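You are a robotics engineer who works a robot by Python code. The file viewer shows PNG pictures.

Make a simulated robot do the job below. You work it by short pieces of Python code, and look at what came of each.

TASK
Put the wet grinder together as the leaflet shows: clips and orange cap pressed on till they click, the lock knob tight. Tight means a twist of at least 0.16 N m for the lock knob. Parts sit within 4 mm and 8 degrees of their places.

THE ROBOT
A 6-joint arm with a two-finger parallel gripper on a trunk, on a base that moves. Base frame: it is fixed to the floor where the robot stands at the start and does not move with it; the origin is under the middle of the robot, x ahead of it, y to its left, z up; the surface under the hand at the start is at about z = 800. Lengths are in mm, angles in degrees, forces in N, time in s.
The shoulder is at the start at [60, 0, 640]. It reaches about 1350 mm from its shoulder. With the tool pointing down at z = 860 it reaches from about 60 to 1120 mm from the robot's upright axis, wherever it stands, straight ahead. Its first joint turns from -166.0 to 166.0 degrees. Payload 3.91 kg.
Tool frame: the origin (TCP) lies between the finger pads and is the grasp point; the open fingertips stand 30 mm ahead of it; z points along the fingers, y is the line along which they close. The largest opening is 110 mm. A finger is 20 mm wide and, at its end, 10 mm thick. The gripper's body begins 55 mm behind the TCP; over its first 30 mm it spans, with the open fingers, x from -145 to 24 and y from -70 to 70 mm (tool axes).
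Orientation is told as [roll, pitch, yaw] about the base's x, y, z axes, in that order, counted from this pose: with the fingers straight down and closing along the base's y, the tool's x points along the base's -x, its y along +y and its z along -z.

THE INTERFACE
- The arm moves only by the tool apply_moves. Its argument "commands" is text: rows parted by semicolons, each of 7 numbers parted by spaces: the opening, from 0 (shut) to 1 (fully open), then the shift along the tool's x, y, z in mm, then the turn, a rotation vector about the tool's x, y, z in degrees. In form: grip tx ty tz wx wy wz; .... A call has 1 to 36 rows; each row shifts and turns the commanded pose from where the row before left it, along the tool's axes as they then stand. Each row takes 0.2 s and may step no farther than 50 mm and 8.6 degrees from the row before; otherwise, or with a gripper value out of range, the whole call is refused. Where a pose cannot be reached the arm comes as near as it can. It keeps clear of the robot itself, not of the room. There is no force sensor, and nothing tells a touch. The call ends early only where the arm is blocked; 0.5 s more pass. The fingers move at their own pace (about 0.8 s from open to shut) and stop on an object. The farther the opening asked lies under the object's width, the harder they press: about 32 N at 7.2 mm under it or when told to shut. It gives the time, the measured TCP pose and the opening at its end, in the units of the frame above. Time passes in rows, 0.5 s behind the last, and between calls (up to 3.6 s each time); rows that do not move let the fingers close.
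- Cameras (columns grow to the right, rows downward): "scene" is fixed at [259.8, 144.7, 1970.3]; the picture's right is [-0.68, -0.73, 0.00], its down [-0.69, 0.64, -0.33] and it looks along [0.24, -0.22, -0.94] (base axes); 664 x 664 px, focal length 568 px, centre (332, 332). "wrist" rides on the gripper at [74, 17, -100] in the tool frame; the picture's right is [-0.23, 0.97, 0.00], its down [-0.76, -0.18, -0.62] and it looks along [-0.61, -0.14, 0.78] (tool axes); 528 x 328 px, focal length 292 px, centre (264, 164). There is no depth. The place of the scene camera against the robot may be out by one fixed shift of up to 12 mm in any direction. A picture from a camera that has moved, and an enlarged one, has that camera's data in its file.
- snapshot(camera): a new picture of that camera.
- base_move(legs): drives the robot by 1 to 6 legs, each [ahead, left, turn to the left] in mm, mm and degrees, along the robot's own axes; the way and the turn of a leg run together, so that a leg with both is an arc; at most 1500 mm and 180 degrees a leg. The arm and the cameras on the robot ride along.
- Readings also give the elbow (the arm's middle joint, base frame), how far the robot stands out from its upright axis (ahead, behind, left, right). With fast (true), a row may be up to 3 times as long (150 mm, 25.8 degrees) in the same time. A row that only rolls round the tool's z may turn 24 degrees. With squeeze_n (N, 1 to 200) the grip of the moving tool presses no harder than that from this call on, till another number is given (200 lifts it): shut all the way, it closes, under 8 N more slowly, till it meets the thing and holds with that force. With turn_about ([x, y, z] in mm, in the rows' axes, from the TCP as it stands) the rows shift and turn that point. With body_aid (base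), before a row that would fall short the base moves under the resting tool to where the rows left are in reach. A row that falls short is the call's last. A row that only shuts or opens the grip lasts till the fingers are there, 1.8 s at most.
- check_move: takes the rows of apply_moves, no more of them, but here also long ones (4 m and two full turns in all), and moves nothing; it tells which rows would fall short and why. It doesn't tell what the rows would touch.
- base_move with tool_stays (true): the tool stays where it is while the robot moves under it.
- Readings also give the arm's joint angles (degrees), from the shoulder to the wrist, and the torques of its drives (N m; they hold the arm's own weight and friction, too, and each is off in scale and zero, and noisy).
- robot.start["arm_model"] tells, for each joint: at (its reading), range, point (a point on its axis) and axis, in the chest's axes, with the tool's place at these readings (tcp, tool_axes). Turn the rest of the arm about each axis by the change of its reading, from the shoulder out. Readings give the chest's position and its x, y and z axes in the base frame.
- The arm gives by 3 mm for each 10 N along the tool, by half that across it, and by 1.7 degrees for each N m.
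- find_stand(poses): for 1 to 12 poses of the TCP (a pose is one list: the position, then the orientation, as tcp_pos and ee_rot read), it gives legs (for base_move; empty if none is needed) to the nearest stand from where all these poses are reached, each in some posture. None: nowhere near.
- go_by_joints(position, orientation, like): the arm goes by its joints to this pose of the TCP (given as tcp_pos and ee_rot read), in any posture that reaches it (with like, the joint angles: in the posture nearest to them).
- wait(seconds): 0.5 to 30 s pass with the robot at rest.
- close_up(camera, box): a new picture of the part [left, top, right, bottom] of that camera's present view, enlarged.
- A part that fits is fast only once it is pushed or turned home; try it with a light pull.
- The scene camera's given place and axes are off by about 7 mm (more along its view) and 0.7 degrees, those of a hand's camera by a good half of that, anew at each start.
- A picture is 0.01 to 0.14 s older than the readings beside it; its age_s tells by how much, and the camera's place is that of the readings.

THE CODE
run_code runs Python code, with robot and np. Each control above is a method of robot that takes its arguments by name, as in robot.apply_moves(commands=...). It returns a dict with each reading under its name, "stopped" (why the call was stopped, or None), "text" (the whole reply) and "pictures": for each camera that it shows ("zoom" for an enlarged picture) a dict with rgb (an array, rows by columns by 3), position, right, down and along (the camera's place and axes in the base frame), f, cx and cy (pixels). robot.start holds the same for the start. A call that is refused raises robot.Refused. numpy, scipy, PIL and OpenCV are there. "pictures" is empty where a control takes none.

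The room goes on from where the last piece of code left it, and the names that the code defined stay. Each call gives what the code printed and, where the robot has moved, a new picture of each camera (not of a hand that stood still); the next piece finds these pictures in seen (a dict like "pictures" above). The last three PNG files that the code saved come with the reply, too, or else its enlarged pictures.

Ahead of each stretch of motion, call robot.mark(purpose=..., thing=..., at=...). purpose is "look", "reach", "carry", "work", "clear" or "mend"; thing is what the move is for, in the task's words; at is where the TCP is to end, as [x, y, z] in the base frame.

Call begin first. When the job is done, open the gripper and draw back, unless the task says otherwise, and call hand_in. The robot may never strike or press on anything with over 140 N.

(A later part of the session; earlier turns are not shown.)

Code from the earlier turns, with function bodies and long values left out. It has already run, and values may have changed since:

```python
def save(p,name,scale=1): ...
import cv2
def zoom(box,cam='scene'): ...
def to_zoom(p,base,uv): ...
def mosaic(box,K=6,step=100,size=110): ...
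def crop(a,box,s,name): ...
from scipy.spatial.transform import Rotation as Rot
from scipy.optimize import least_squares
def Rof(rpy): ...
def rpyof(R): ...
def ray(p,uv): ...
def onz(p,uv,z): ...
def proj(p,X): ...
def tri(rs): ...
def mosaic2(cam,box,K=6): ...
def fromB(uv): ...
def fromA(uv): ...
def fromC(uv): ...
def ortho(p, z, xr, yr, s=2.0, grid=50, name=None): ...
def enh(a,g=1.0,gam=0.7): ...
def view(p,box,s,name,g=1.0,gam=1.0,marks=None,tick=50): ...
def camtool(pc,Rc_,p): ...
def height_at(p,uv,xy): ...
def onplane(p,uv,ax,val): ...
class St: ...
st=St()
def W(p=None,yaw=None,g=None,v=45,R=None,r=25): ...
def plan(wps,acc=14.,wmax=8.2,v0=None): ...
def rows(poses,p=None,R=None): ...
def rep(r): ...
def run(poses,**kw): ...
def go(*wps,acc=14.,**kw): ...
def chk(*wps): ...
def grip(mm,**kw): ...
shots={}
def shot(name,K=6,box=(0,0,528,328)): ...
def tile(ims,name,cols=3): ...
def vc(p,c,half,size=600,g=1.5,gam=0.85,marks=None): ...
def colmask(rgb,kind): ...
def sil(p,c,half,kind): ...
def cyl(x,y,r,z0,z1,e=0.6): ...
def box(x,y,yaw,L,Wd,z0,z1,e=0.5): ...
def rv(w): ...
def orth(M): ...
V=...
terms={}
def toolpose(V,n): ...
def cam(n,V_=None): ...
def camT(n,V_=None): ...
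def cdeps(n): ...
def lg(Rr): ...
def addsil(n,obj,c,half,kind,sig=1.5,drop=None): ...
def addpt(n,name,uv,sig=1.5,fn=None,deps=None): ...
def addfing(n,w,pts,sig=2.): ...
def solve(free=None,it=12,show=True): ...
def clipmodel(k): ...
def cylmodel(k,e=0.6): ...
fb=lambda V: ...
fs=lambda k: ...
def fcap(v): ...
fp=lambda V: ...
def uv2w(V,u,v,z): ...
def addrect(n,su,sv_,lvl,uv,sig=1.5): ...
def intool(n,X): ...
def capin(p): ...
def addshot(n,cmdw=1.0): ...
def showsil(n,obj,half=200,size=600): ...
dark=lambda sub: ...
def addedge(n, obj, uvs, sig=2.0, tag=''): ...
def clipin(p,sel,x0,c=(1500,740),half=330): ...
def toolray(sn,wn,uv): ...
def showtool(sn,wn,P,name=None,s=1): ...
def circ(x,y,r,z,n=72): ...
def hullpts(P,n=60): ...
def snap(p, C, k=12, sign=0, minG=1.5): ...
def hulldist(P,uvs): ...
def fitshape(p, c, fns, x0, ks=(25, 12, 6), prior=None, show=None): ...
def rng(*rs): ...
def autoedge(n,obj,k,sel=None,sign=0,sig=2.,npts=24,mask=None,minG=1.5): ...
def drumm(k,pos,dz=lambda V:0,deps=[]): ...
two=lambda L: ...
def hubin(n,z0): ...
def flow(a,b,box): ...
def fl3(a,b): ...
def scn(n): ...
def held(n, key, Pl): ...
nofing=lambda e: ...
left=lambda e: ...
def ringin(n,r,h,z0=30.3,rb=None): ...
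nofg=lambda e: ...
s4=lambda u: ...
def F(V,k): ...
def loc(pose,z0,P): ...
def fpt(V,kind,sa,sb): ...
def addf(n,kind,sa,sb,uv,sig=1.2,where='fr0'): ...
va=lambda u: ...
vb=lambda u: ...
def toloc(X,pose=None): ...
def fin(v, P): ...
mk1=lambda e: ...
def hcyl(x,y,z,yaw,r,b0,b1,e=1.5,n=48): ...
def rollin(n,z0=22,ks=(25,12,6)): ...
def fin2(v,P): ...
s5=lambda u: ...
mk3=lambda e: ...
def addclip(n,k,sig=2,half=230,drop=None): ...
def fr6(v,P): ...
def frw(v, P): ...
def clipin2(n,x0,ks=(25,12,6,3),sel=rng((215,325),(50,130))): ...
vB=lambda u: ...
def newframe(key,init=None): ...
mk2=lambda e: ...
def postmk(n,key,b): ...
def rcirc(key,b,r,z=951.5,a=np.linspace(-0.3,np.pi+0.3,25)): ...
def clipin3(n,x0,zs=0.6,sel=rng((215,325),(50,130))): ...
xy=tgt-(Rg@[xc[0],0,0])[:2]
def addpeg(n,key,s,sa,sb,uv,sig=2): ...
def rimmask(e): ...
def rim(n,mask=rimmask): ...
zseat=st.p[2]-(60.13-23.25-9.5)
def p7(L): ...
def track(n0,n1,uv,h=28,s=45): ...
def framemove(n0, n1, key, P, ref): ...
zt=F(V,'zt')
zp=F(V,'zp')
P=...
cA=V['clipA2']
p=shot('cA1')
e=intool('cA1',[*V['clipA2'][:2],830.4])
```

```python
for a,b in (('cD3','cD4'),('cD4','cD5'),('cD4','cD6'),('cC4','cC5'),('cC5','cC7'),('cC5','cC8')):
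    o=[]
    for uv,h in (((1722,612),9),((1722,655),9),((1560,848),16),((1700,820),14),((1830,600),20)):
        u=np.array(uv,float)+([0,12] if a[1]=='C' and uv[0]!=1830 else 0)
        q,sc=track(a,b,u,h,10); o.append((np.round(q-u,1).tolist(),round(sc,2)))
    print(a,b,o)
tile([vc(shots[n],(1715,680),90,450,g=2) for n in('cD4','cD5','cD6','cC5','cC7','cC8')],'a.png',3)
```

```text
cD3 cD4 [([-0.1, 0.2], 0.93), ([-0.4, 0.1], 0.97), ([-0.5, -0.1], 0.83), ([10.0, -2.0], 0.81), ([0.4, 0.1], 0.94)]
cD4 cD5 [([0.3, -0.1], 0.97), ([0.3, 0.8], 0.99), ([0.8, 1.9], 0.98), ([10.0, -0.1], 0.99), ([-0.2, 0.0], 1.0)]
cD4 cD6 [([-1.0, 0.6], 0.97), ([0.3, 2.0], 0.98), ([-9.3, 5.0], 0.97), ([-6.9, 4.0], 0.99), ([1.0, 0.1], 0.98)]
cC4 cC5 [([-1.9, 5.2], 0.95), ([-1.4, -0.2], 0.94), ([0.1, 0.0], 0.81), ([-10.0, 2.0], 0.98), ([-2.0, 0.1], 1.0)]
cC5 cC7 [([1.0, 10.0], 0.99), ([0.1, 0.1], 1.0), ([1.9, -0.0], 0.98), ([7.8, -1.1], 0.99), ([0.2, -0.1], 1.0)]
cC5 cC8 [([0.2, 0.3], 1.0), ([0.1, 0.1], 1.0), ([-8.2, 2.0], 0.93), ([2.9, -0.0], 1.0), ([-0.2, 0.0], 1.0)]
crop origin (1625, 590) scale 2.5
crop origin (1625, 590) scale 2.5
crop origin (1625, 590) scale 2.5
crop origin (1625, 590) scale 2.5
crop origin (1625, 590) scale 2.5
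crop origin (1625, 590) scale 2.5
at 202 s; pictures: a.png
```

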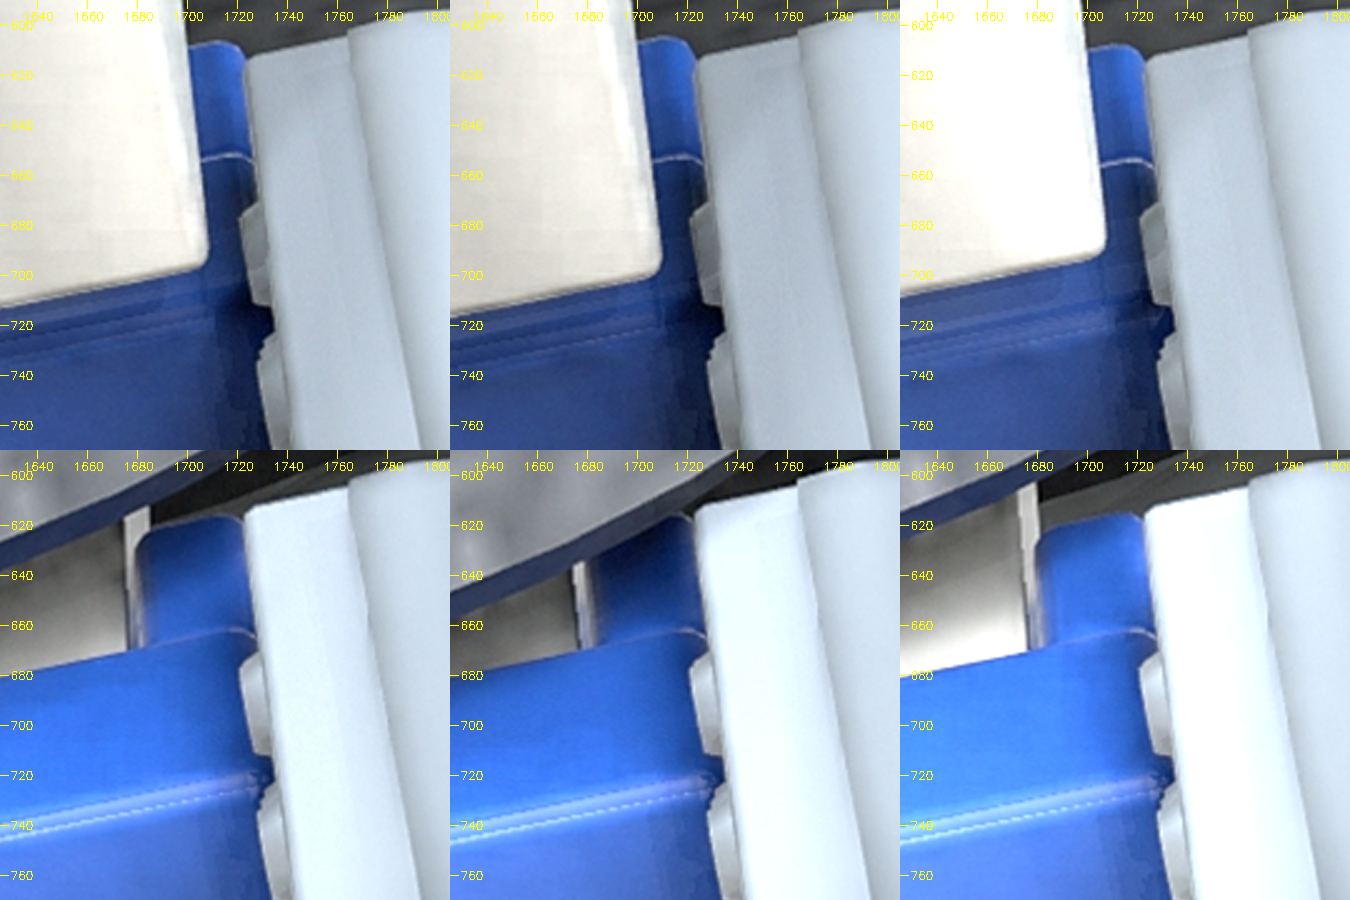

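```python
tile([view(shots[n],(800,0,2100,800),0.7,None,1.3,0.85,tick=100) for n in('cC5','cC7','cC8')],'a.png',2)
for a,b in (('cC5','cC7'),('cC7','cC8')):
    print(a,b,[(uv,np.round(track(a,b,np.array(uv,float),22,30)[0]-uv,1).tolist()) for uv in((1185,668),(1945,520),(1875,452),(1140,85),(1265,75),(960,52),(1870,60))])
```

```text
cC5 cC7 [((1185, 668), [-12.5, 8.9]), ((1945, 520), [-7.5, -1.7]), ((1875, 452), [-8.7, -2.0]), ((1140, 85), [-6.9, 11.2]), ((1265, 75), [-7.0, 11.0]), ((960, 52), [-15.1, 22.0]), ((1870, 60), [-9.3, 3.9])]
cC7 cC8 [((1185, 668), [3.3, 5.9]), ((1945, 520), [1.5, 8.7]), ((1875, 452), [1.9, 10.2]), ((1140, 85), [5.0, -11.8]), ((1265, 75), [6.4, -10.7]), ((960, 52), [12.0, 3.4]), ((1870, 60), [-7.7, 20.7])]
at 202 s; pictures: a.png
```

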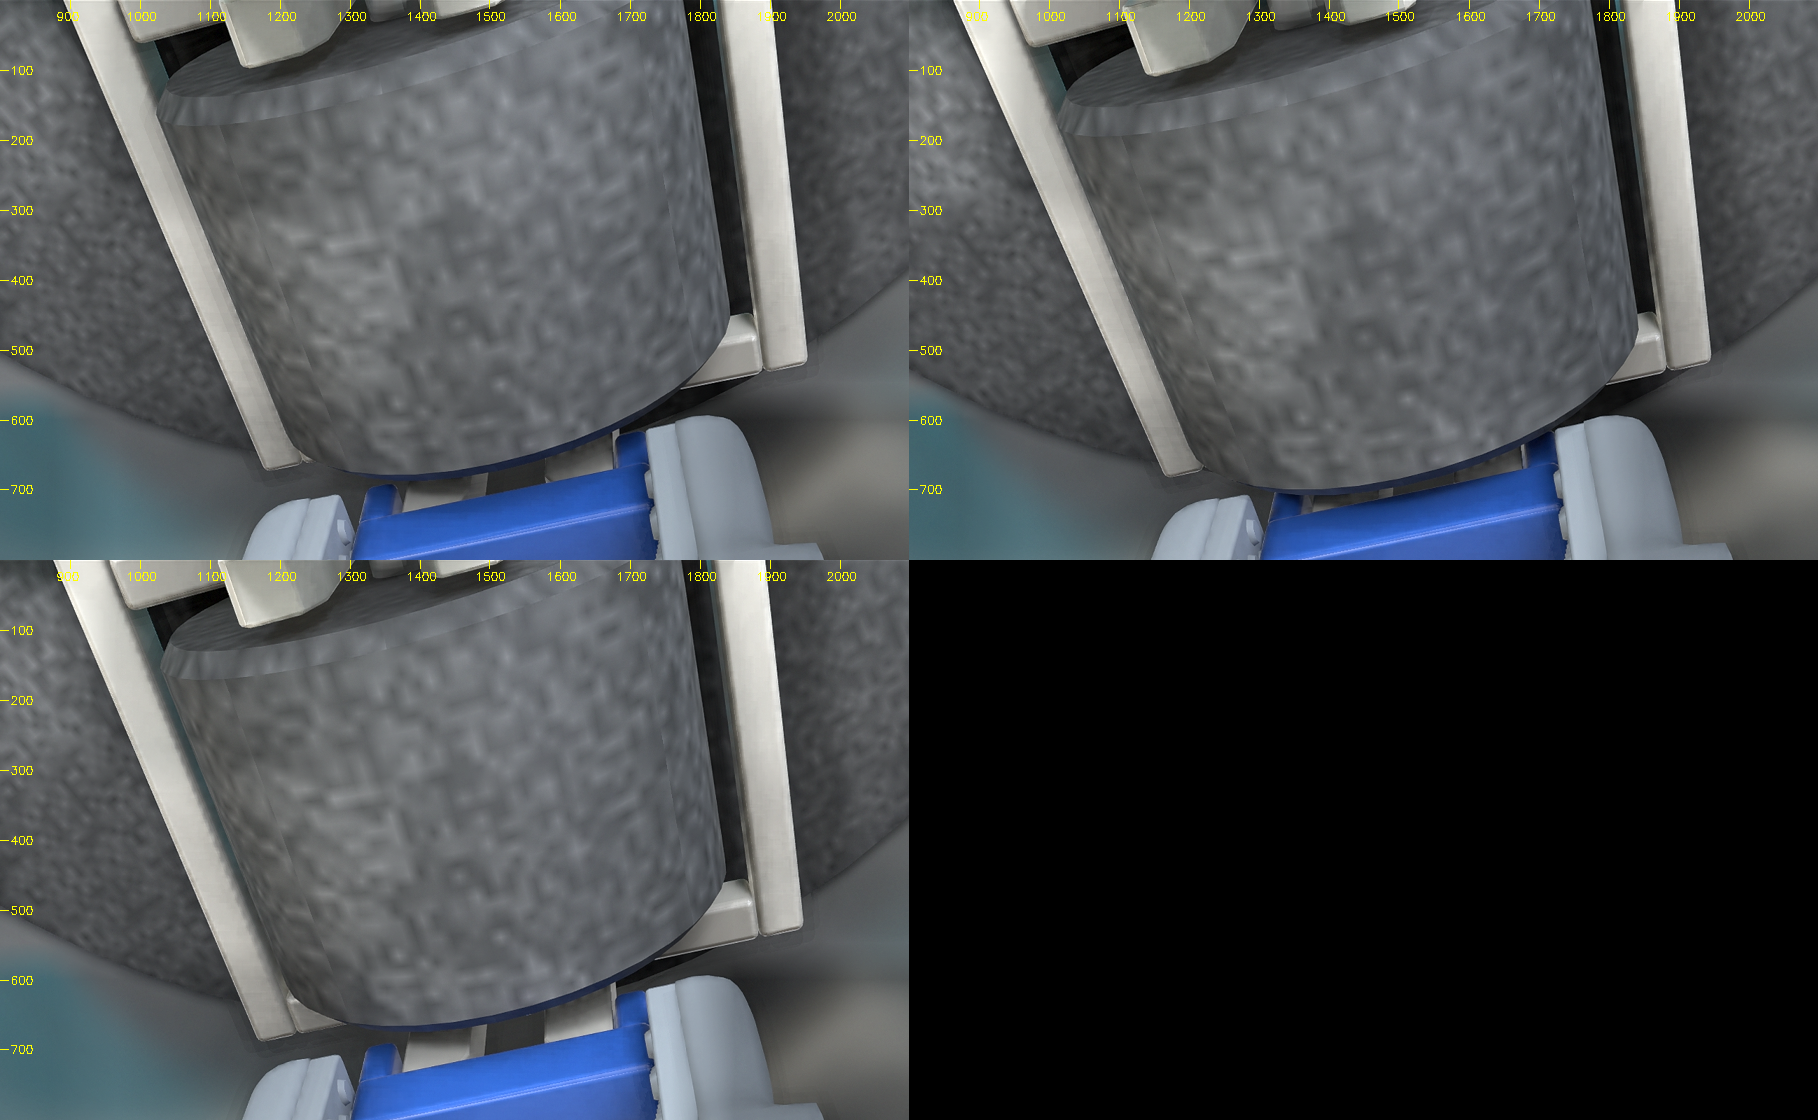

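```python
d=st.R@[e[0],e[1],0]; xy=st.p[:2]+d[:2]
go(W([*xy,880],v=14,r=5),W([*xy,854.7],v=10))
grip(0)
p=shot('cA2')
xc,mk=clipin3('cA2',[0,0,23.3,0,0,0],0.3)
tile([vc(p,(1520,720),400,marks=mk[::3])],'b.png',1)
assert abs(xc[0])<1.5 and 33<st.last['gripper_width']<35
fy=V['fr4'][2]; yaw=fy-90
tgt=loc(V['fr3'],0,[0,30,0])[:2]; Rg=Rof([0,0,yaw]); xy=tgt-(Rg@[xc[0],0,0])[:2]; print(tgt,xy)
robot.mark(purpose='carry',thing='blue clip',at=[float(xy[0]),float(xy[1]),1006.8])
p0=st.p.copy()
go(W([p0[0],p0[1],1060],r=70),W([530,-330,1070],yaw=yaw,r=60),W([xy[0],xy[1]+4,1066],r=20),W([xy[0],xy[1],1020],v=16))
p=shot('cA3')
addshot('cA3',0.4)
mk=np.concatenate([postmk('cA3','fr3',30),proj(cam('cA3'),loc(V['fr3'],V['fr3'][3],[fpt(V,'bt',sa,sb) for sa in(-1,1) for sb in(-1,1)]))])
view(p,(0,0,3168,1968),0.5,'a.png',1.3,0.85,marks=mk,tick=200)
```

```text
t 203.6 tcp [462.7, -152.8, 852.9] [-0.2, 0.1, -96.0] w 40.8 | cmd [ 463.22 -152.97  854.7 ] [  0.     0.   -96.13] | d [-0.52  0.17 -1.8 ] | stopped None
   q [20.8, -13.5, 0.0, 126.1, 0.1, 67.4, 75.2] tq [-0.03, -10.56, 0.9, -17.92, -0.16, -0.3, -0.25]
t 204.1 tcp [462.2, -153.1, 852.9] [-0.2, 0.1, -96.0] w 33.7 | cmd [ 463.22 -152.97  854.7 ] [  0.     0.   -96.13] | d [-1.02 -0.13 -1.8 ] | stopped None
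   q [20.9, -13.5, 0.0, 126.1, 0.1, 67.5, 75.1] tq [1.06, -10.49, 1.23, -17.61, -0.24, -0.16, -0.35]
cam in tool [  74.56   17.57 -101.53] in cmd [ 74.18  16.76 -99.8 ]
clip top centre in tool [-0.45 -0.01 23.2  -0.11  0.14 -0.31] res 1.3
crop origin (1120, 320) scale 0.75
[ 631.45 -441.31] [ 631.44 -440.86]
t 208.7 tcp [630.8, -439.7, 1020.2] [0.0, 0.0, -88.6] w 33.7 | cmd [ 631.44 -440.86 1020.  ] [  0.     0.   -88.51] | d [-0.64  1.16  0.2 ] | stopped None
   q [37.6, 11.9, 0.0, 81.2, 0.0, 86.7, 51.0] tq [0.36, -38.06, 1.44, -18.48, -0.07, -0.24, -0.27]
cam in tool [ 73.61  16.7  -99.9 ] in cmd [  74.76   16.2  -100.1 ]
at 209 s; pictures: scene, wrist, b.png, a.png
```

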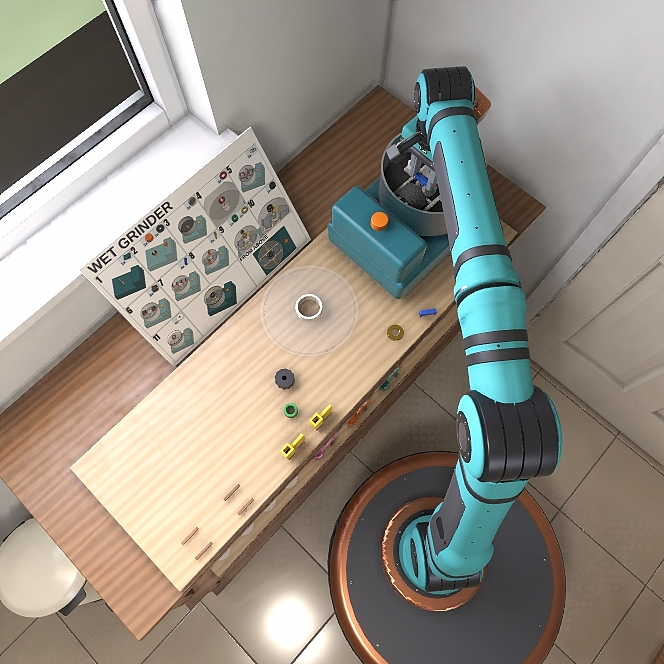

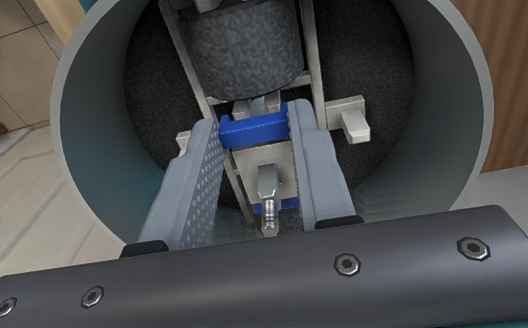

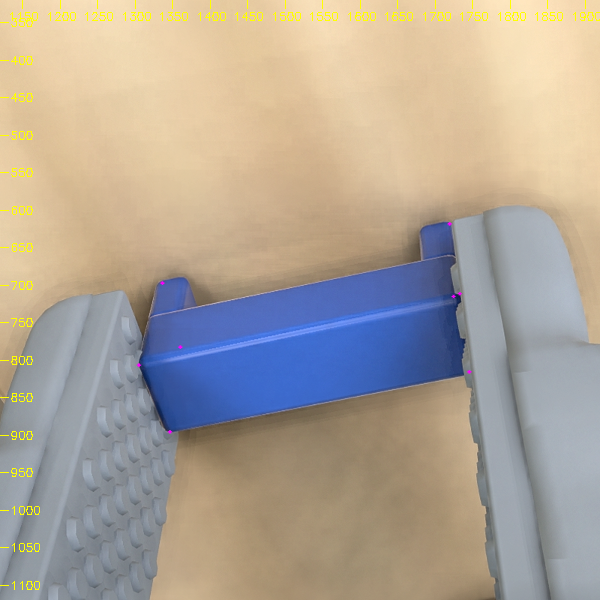

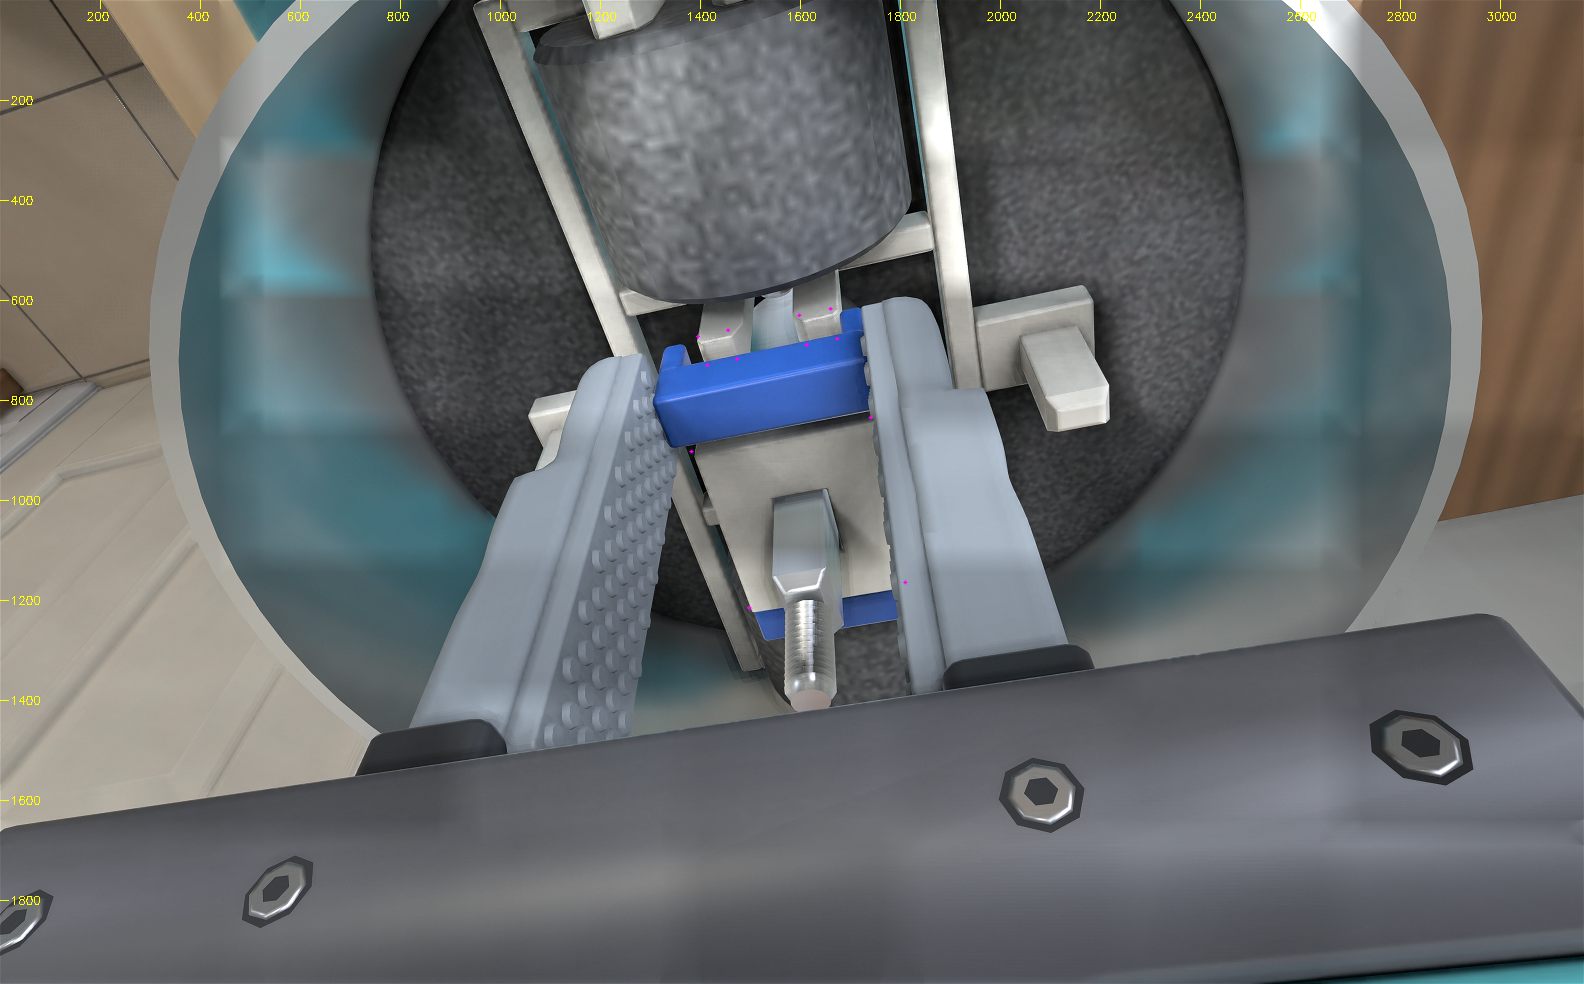

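```python
n='cA3';p=shots[n]
E=rim(n,lambda e:(e[:,1]<1200)&((e[:,0]<800)|(e[:,0]>2300)))
solve(free=['T_'+n])
mk=np.concatenate([postmk(n,'fr3',30),proj(cam(n),loc(V['fr3'],V['fr3'][3],[(V['peg'][0]+sa*6,sb*4+V['peg'][4],V['peg'][3]) for sa in(-1,1) for sb in(-1,1)]))])
tile([vc(p,(1530,670),170,700,marks=mk),vc(p,(2130,790),110,700,marks=mk,g=1.2,gam=1.1)],'a.png',2)
xc,_=clipin3(n,[xc[0],0,23.25,0,0,0],0.2)
print(intool(n,loc(V['fr3'],V['fr3'][3],np.array([0,30,F(V,'zp')]))))
```

```text
T_cA3 [-0.51  1.15 -0.57  0.02 -0.02 -0.1 ] +- [0.11 0.09 0.09 0.1  0.07 0.11]
large: {}
crop origin (1360, 500) scale 2.0588235294117645
crop origin (2020, 680) scale 3.1818181818181817
clip top centre in tool [-0.53  0.02 23.15 -0.09  1.6  -0.42] res 1.6
[-1.63  0.47 45.39]
at 209 s; pictures: a.png
```

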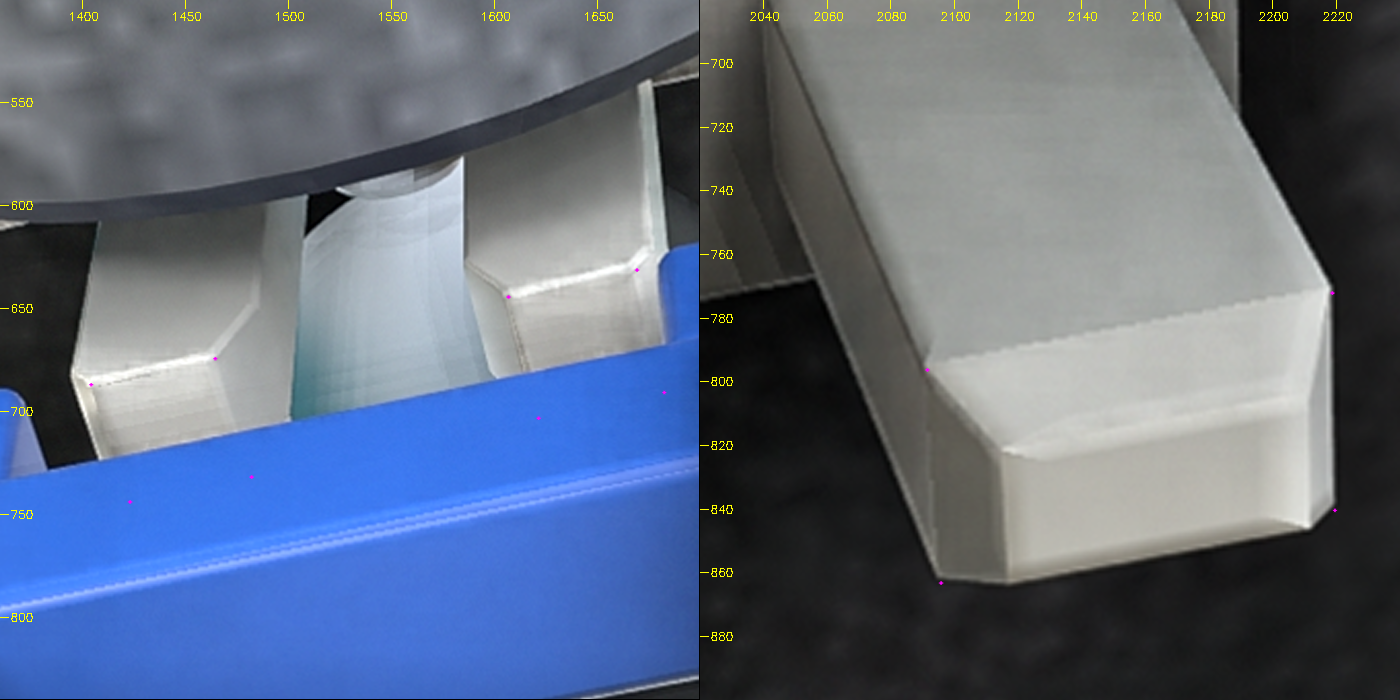

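```python
zseat=st.p[2]-(45.39-23.2-9.5); d=st.R@[-1.1,0.45,0]; xy=st.p[:2]+d[:2]; print(zseat,xy)
go(W([*xy,zseat+10.5],v=3,r=1),W([*xy,zseat-1.0],v=3.0))
p=shot('cA4'); n='cA4'; addshot(n,0.1)
E=rim(n,lambda e:(e[:,1]<1200)&((e[:,0]<800)|(e[:,0]>2300))); solve(free=['T_'+n])
print(intool(n,loc(V['fr3'],V['fr3'][3],np.array([0,30,F(V,'zp')]))))
view(p,(600,0,2400,1300),0.7,'a.png',1.3,0.85,tick=100)
```

```text
1007.31 [ 631.92 -441.95]
t 210.2 tcp [633.0, -439.8, 1008.1] [-0.1, 0.0, -88.6] w 33.7 | cmd [ 631.92 -441.95 1006.31] [  0.     0.   -88.51] | d [1.08 2.15 1.79] | stopped None
   q [37.7, 12.0, 0.0, 82.2, 0.0, 85.6, 51.0] tq [1.62, -34.56, 1.38, -17.13, -0.09, -0.57, -0.33]
cam in tool [ 73.22  16.32 -98.83] in cmd [  75.31   17.74 -100.59]
T_cA4 [ 0.64  0.51 -0.17 -0.01  0.03 -0.13] +- [0.16 0.16 0.14 0.12 0.12 0.12]
large: {}
[ 0.16 -1.08 32.1 ]
at 210 s; pictures: scene, wrist, a.png
```

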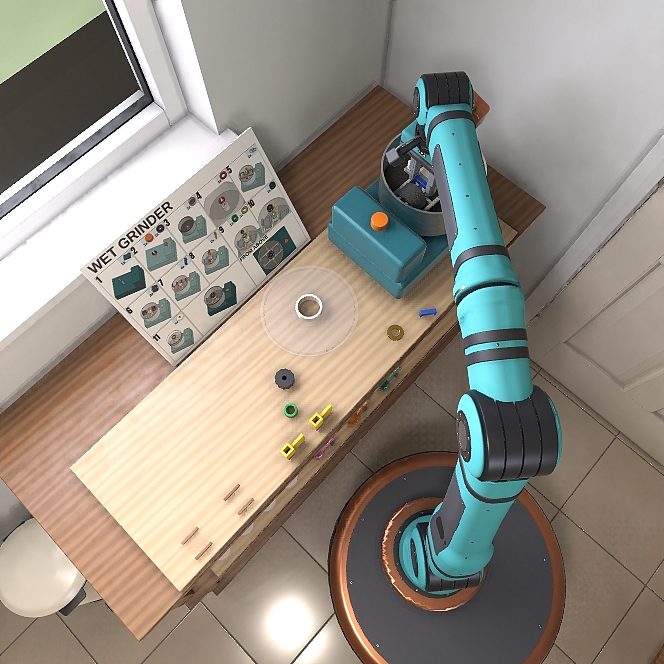

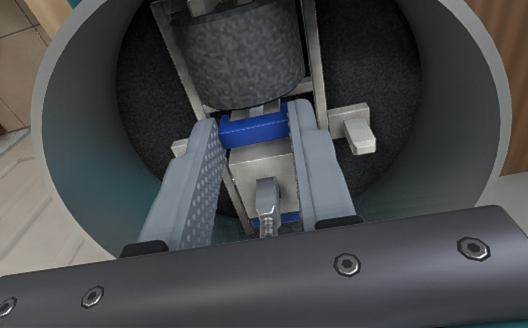

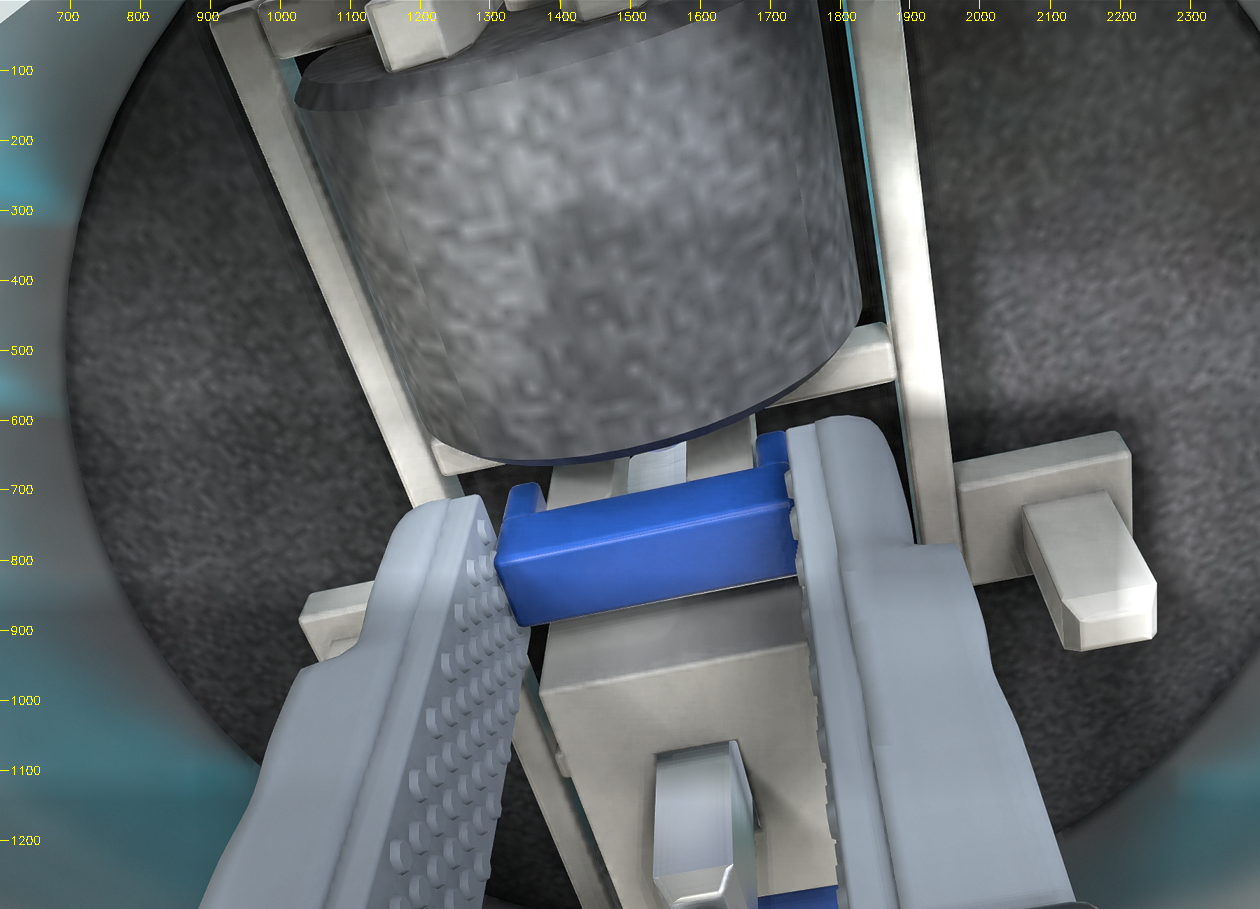

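```python
robot.mark(purpose='work',thing='blue clip',at=[float(xy[0]),float(xy[1]),float(zseat-1)])
xy=xy+[-0.5,0.1]
go(W([*xy,zseat-8.8],v=2.2))
p=shot('cA5')
go(W([*xy,zseat+6.0],v=4.0))
p=shot('cA6')
tile([view(shots[n],(850,0,2350,1300),0.6,None,1.3,0.85,tick=100) for n in('cA5','cA6')],'a.png',2)
newframe('fr5','fr3')
P=[(-15.8,19.7,zt),(-38.7,88.7,7),(60,4,32.7),(60,-4,32.7),(48,-4,32.7),(-64,10,7),(64,10,7),(32.7,33,6),(-32.7,33,6),(-12,83,zp),(5.1,7.5,zt),(-5.1,7.5,zt)]
P=[q for q in P if (lambda u:30<u[1]<1400)(proj(cam('cA4'),loc(V['fr3'],V['fr3'][3],np.array(q,float))))]
for a,b in (('cA4','cA5'),('cA4','cA6')): framemove(a,b,'fr3',P,(0,30,zp))
```

```text
t 211.2 tcp [632.1, -439.6, 1006.8] [0.1, -0.3, -88.6] w 33.7 | cmd [ 631.42 -441.85  998.51] [  0.     0.   -88.51] | d [0.68 2.25 8.29] | stopped None
   q [37.6, 12.0, 0.0, 82.5, -0.1, 85.1, 51.0] tq [1.61, -24.03, 1.05, -7.37, -0.07, -0.24, -0.31]
cam in tool [ 73.    16.68 -99.75] in cmd [  75.72   17.35 -107.69]
t 212.3 tcp [631.8, -441.7, 1010.4] [-0.3, 0.3, -88.7] w 33.7 | cmd [ 631.42 -441.85 1013.31] [  0.     0.   -88.51] | d [ 0.38  0.15 -2.91] | stopped None
   q [37.7, 12.1, 0.0, 81.8, 0.2, 86.2, 51.0] tq [0.55, -41.54, 1.24, -22.19, 0.0, -0.96, -0.32]
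cam in tool [  75.66   16.48 -101.39] in cmd [ 75.22  17.64 -98.79]
shifts [[-0.4, 2.1], [2.1, 3.8], [2.6, 4.1], [2.2, 4.6], [1.4, 8.7], [1.1, 7.2], [0.5, 7.1], [3.2, 12.6], [2.1, 0.8], [0.9, 2.8], [2.0, 2.9]] score [0.97, 1.0, 1.0, 0.96, 0.94, 0.99, 0.99, 0.98, 0.96, 0.97, 0.98]
move of ref in tool [-0.18  0.02 -0.11  0.14 -1.05 -0.13] rms 1.06
shifts [[-0.4, 1.5], [-0.1, 2.1], [-0.3, 1.9], [-0.1, 2.1], [-0.6, -0.1], [-0.1, 1.3], [-0.1, 1.1], [-0.2, 0.5], [1.1, 3.7], [-0.6, 0.8], [-3.2, -0.2]] score [0.98, 1.0, 1.0, 0.97, 0.94, 0.99, 0.99, 0.98, 0.96, 0.95, 0.95]
move of ref in tool [-0.14 -0.05 -0.   -0.07  0.09  0.05] rms 0.8
at 212 s; pictures: scene, wrist, a.png
```

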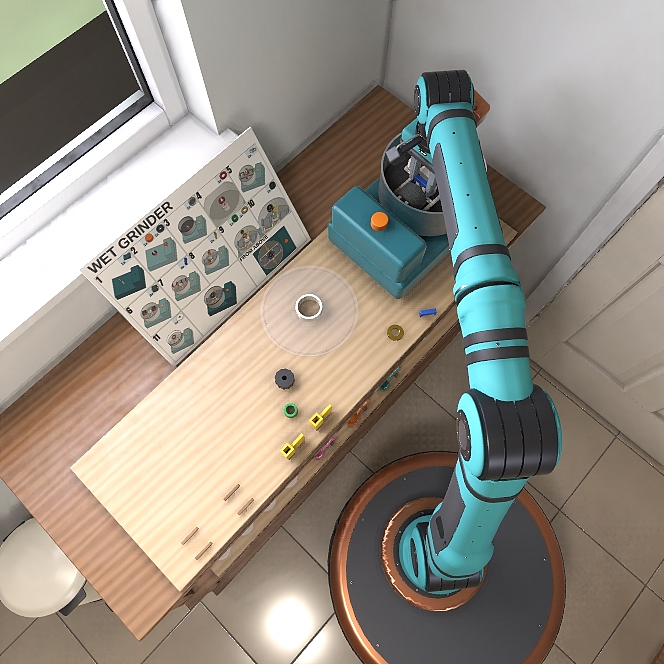

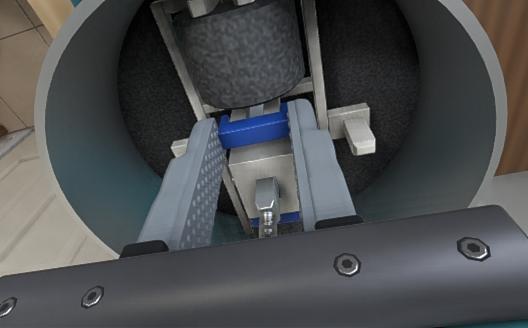

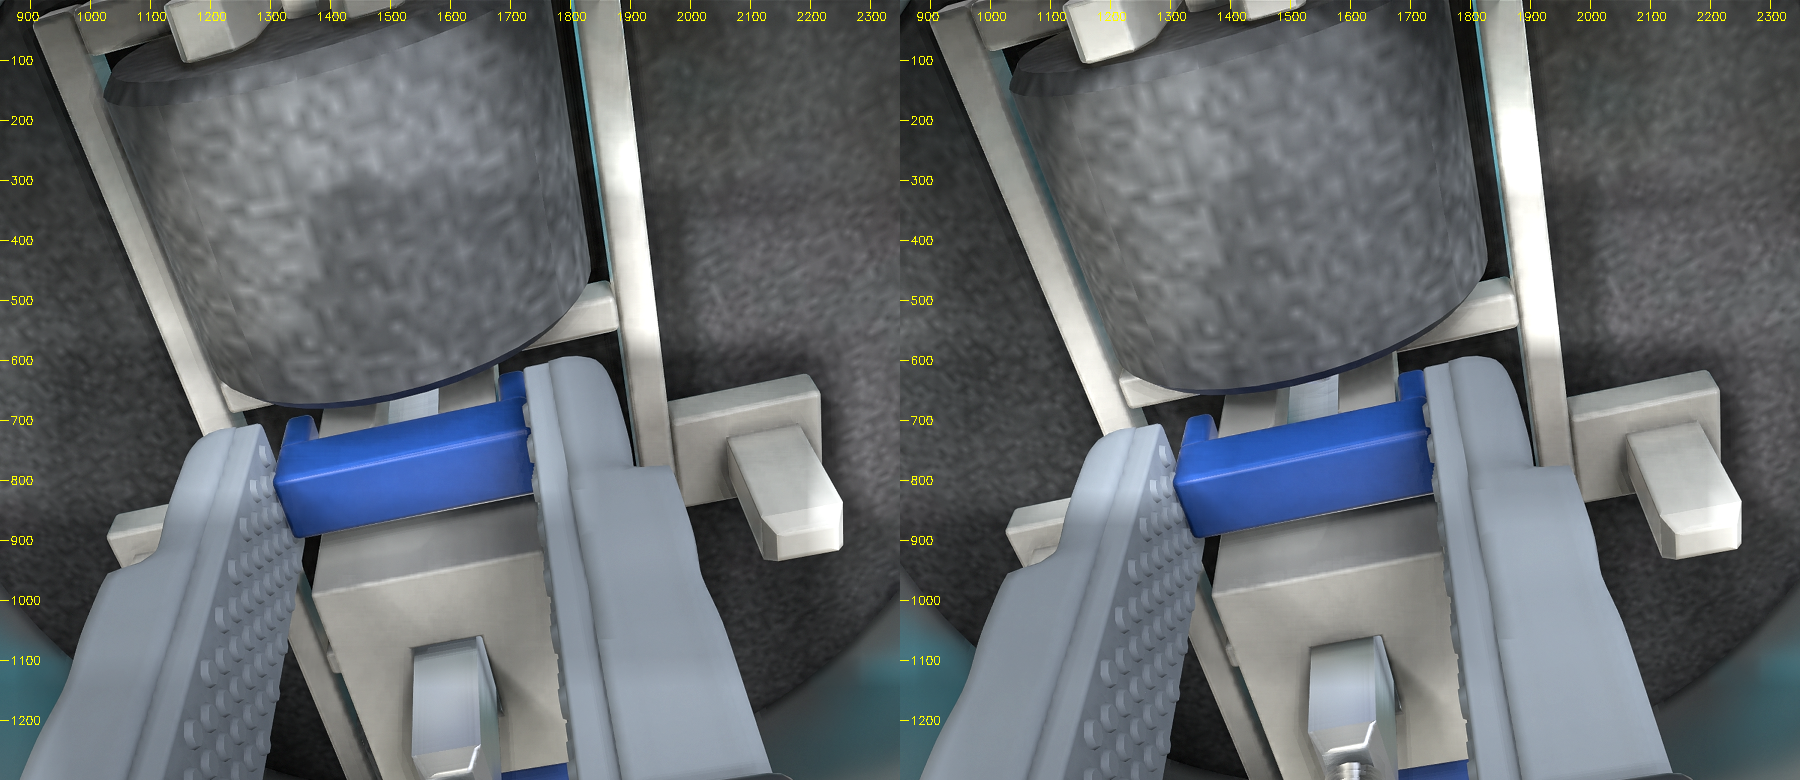

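```python
print(shots['S0']['rgb'].shape, V['clipB'])
c=cam('S0')
def line(a,b,n=12): return np.linspace(a,b,n)
mk=np.concatenate([proj(c,line([525,-265,972],[528,-365,972])),proj(c,line([525,-265,900],[528,-365,900])),proj(c,line([514,-265,909],[514,-365,909],6)),proj(c,[[*V['clipB'][:2],830]])])
cc=mk.mean(0)
tile([vc(shots['S0'],cc,300,900,g=1.3,marks=mk)],'a.png',1)
```

```text
(3360, 3480, 3) [ 451.67 -307.09   55.67]
crop origin (1942, 705) scale 1.5
at 212 s; pictures: a.png
```

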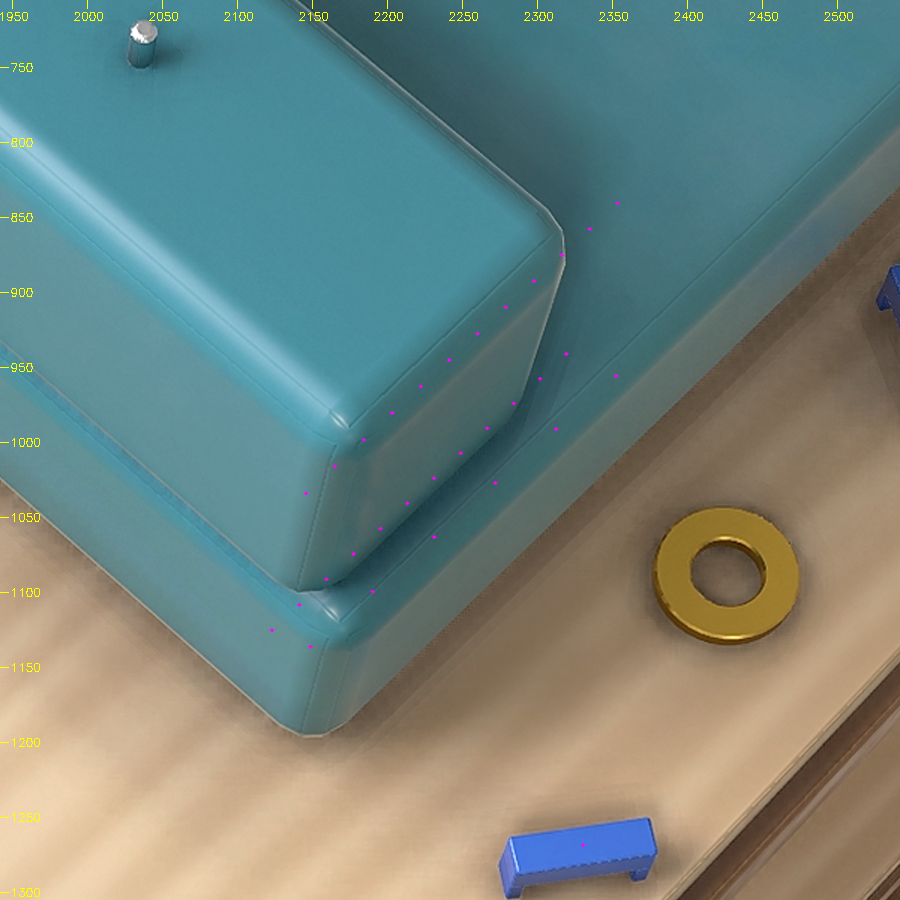

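```python
robot.mark(purpose='clear',thing='blue clip',at=[float(xy[0]),float(xy[1]),1060.])
go(W([*xy,zseat-0.3],v=3.0))
grip(41)
cB=V['clipB'].copy()
robot.mark(purpose='reach',thing='blue clip',at=[float(cB[0]),float(cB[1]),849.])
wps=[W([*xy,1035],v=16,r=5),W([xy[0],xy[1]+2,1068],r=20),W([cB[0],cB[1],1060],yaw=-110,g=30,r=45),W([cB[0],cB[1],900],v=32)]
go(*wps)
p=shot('cB1')
view(p,(0,0,3168,1968),0.4,'a.png',1.0,1.0,tick=200)
shots['S10']=mosaic2('scene',[375,120,495,240],6)
view(shots['S10'],(0,0,720,720),1.2,'b.png',1.2,0.9,tick=100)
addshot('cB1',0.5); addclip('cB1','clipB')
solve(free=['T_cB1','clipB'])
e=intool('cB1',[*V['clipB'][:2],830.4]); print(e)
```

```text
t 213.2 tcp [631.9, -440.9, 1007.9] [-0.1, 0.1, -88.7] w 33.7 | cmd [ 631.42 -441.85 1007.01] [  0.     0.   -88.51] | d [0.48 0.95 0.89] | stopped None
   q [37.6, 12.0, 0.0, 82.2, -0.1, 85.6, 51.1] tq [-1.31, -36.68, 1.56, -18.09, 0.31, -0.56, -0.42]
t 213.7 tcp [632.5, -440.3, 1008.4] [-0.1, 0.0, -88.1] w 40.8 | cmd [ 631.42 -441.85 1007.01] [  0.     0.   -88.51] | d [1.08 1.55 1.39] | stopped None
   q [37.6, 12.1, 0.0, 82.2, -0.1, 85.7, 50.6] tq [0.95, -38.09, 0.96, -17.68, -0.01, -0.37, -0.4]
t 217.2 tcp [451.1, -304.8, 901.0] [-0.1, -0.3, -109.8] w 30.1 | cmd [ 451.67 -307.09  900.  ] [   0.    0. -110.] | d [-0.57  2.29  1.  ] | stopped None
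   q [37.8, -8.4, 0.0, 116.5, -0.3, 71.8, 72.1] tq [0.27, -17.13, 0.97, -17.85, -0.21, -0.37, -0.33]
cam in tool [ 74.63  16.67 -99.22] in cmd [ 77.16  15.26 -99.8 ]
clipB [ 451.68 -307.1    55.67] +- [0.08 0.07 0.24]
T_cB1 [-1.03  2.12  0.05 -0.13  0.14  0.12] +- [0.19 0.22 0.41 0.1  0.1  0.1 ]
large: {'sil_clipB_br3': 1.1, 'pose_cB1': 1.0}
[-1.44  1.8  69.65]
at 217 s; pictures: scene, wrist, a.png, b.png
```

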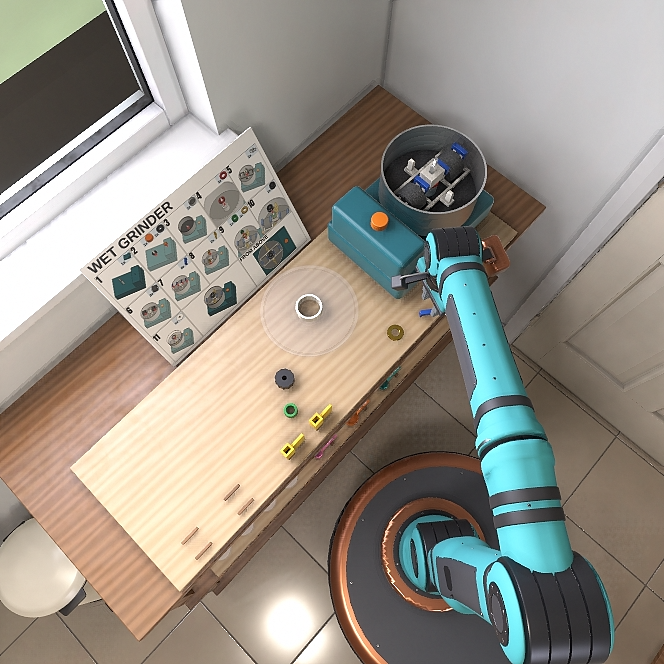

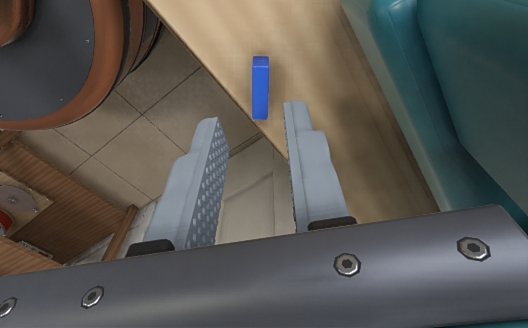

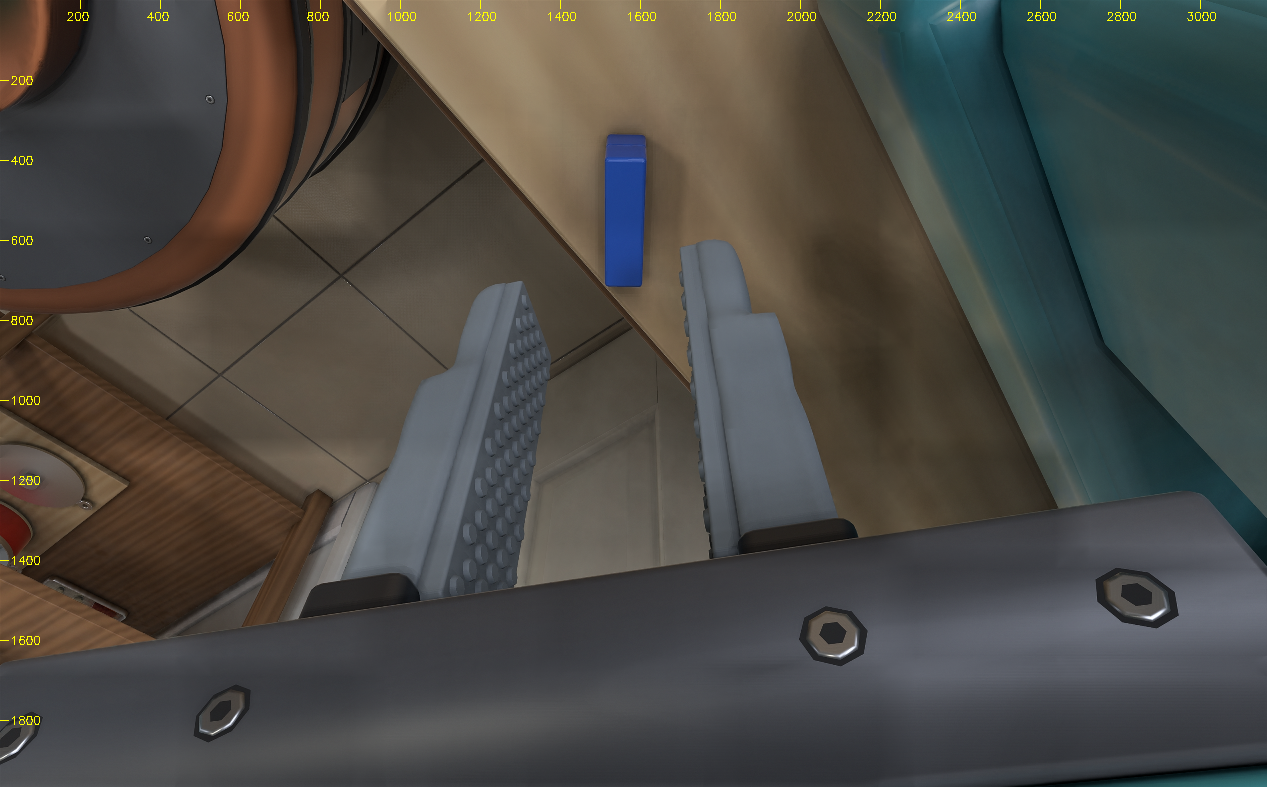

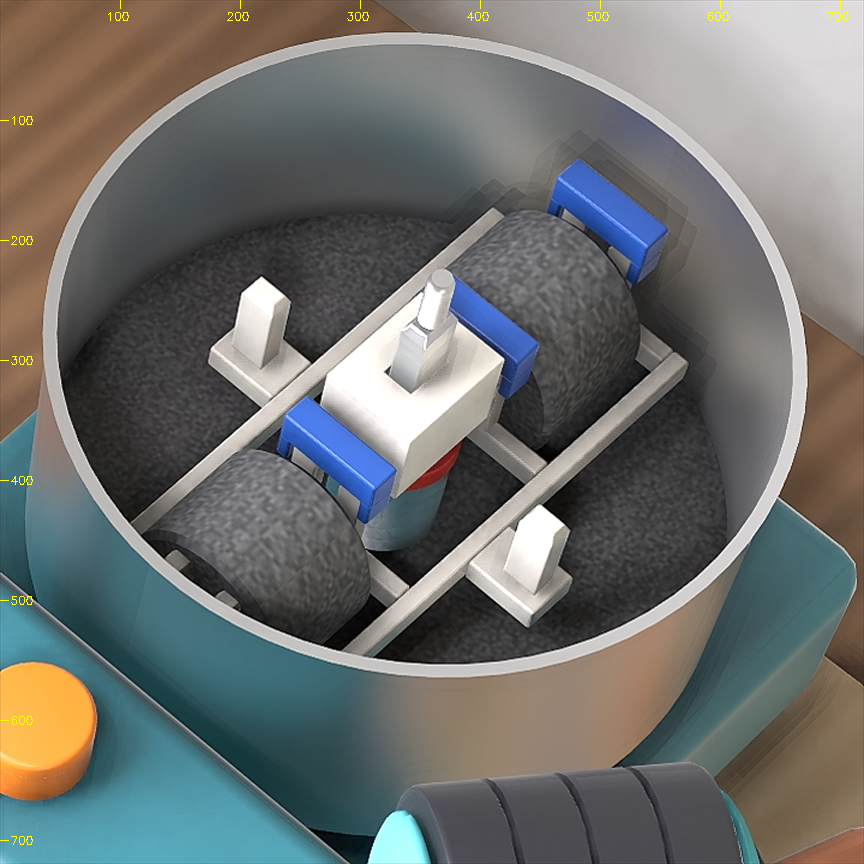

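```python
d=st.R@[e[0],e[1],0]; xy=st.p[:2]+0.8*d[:2]; print(xy)
go(W([*xy,878],v=14,r=5),W([*xy,848.5],v=10))
grip(0,squeeze_n=16)
p=shot('cB2')
tile([vc(p,(1520,720),450,800,g=1.2)],'b.png',1)
```

```text
[ 452.64 -308.66]
t 218.7 tcp [453.0, -307.5, 849.9] [-0.1, -0.3, -109.8] w 30.1 | cmd [ 452.64 -308.66  848.5 ] [   0.    0. -110.] | d [0.36 1.16 1.4 ] | stopped None
   q [37.9, -6.7, 0.0, 120.5, -0.3, 66.1, 72.0] tq [1.04, -17.54, 1.77, -17.32, -0.1, -0.3, -0.25]
t 219.8 tcp [453.0, -307.3, 850.1] [-0.3, -0.2, -109.8] w 9.2 | cmd [ 452.64 -308.66  848.5 ] [   0.    0. -110.] | d [0.36 1.36 1.6 ] | stopped None
   q [37.9, -6.6, 0.0, 120.4, -0.3, 66.3, 72.0] tq [0.86, -16.98, 1.15, -17.56, -0.13, -0.15, -0.32]
cam in tool [ 74.58  16.3  -98.55] in cmd [ 76.39  16.43 -99.8 ]
crop origin (1070, 270) scale 0.8888888888888888
at 220 s; pictures: scene, wrist, b.png
```

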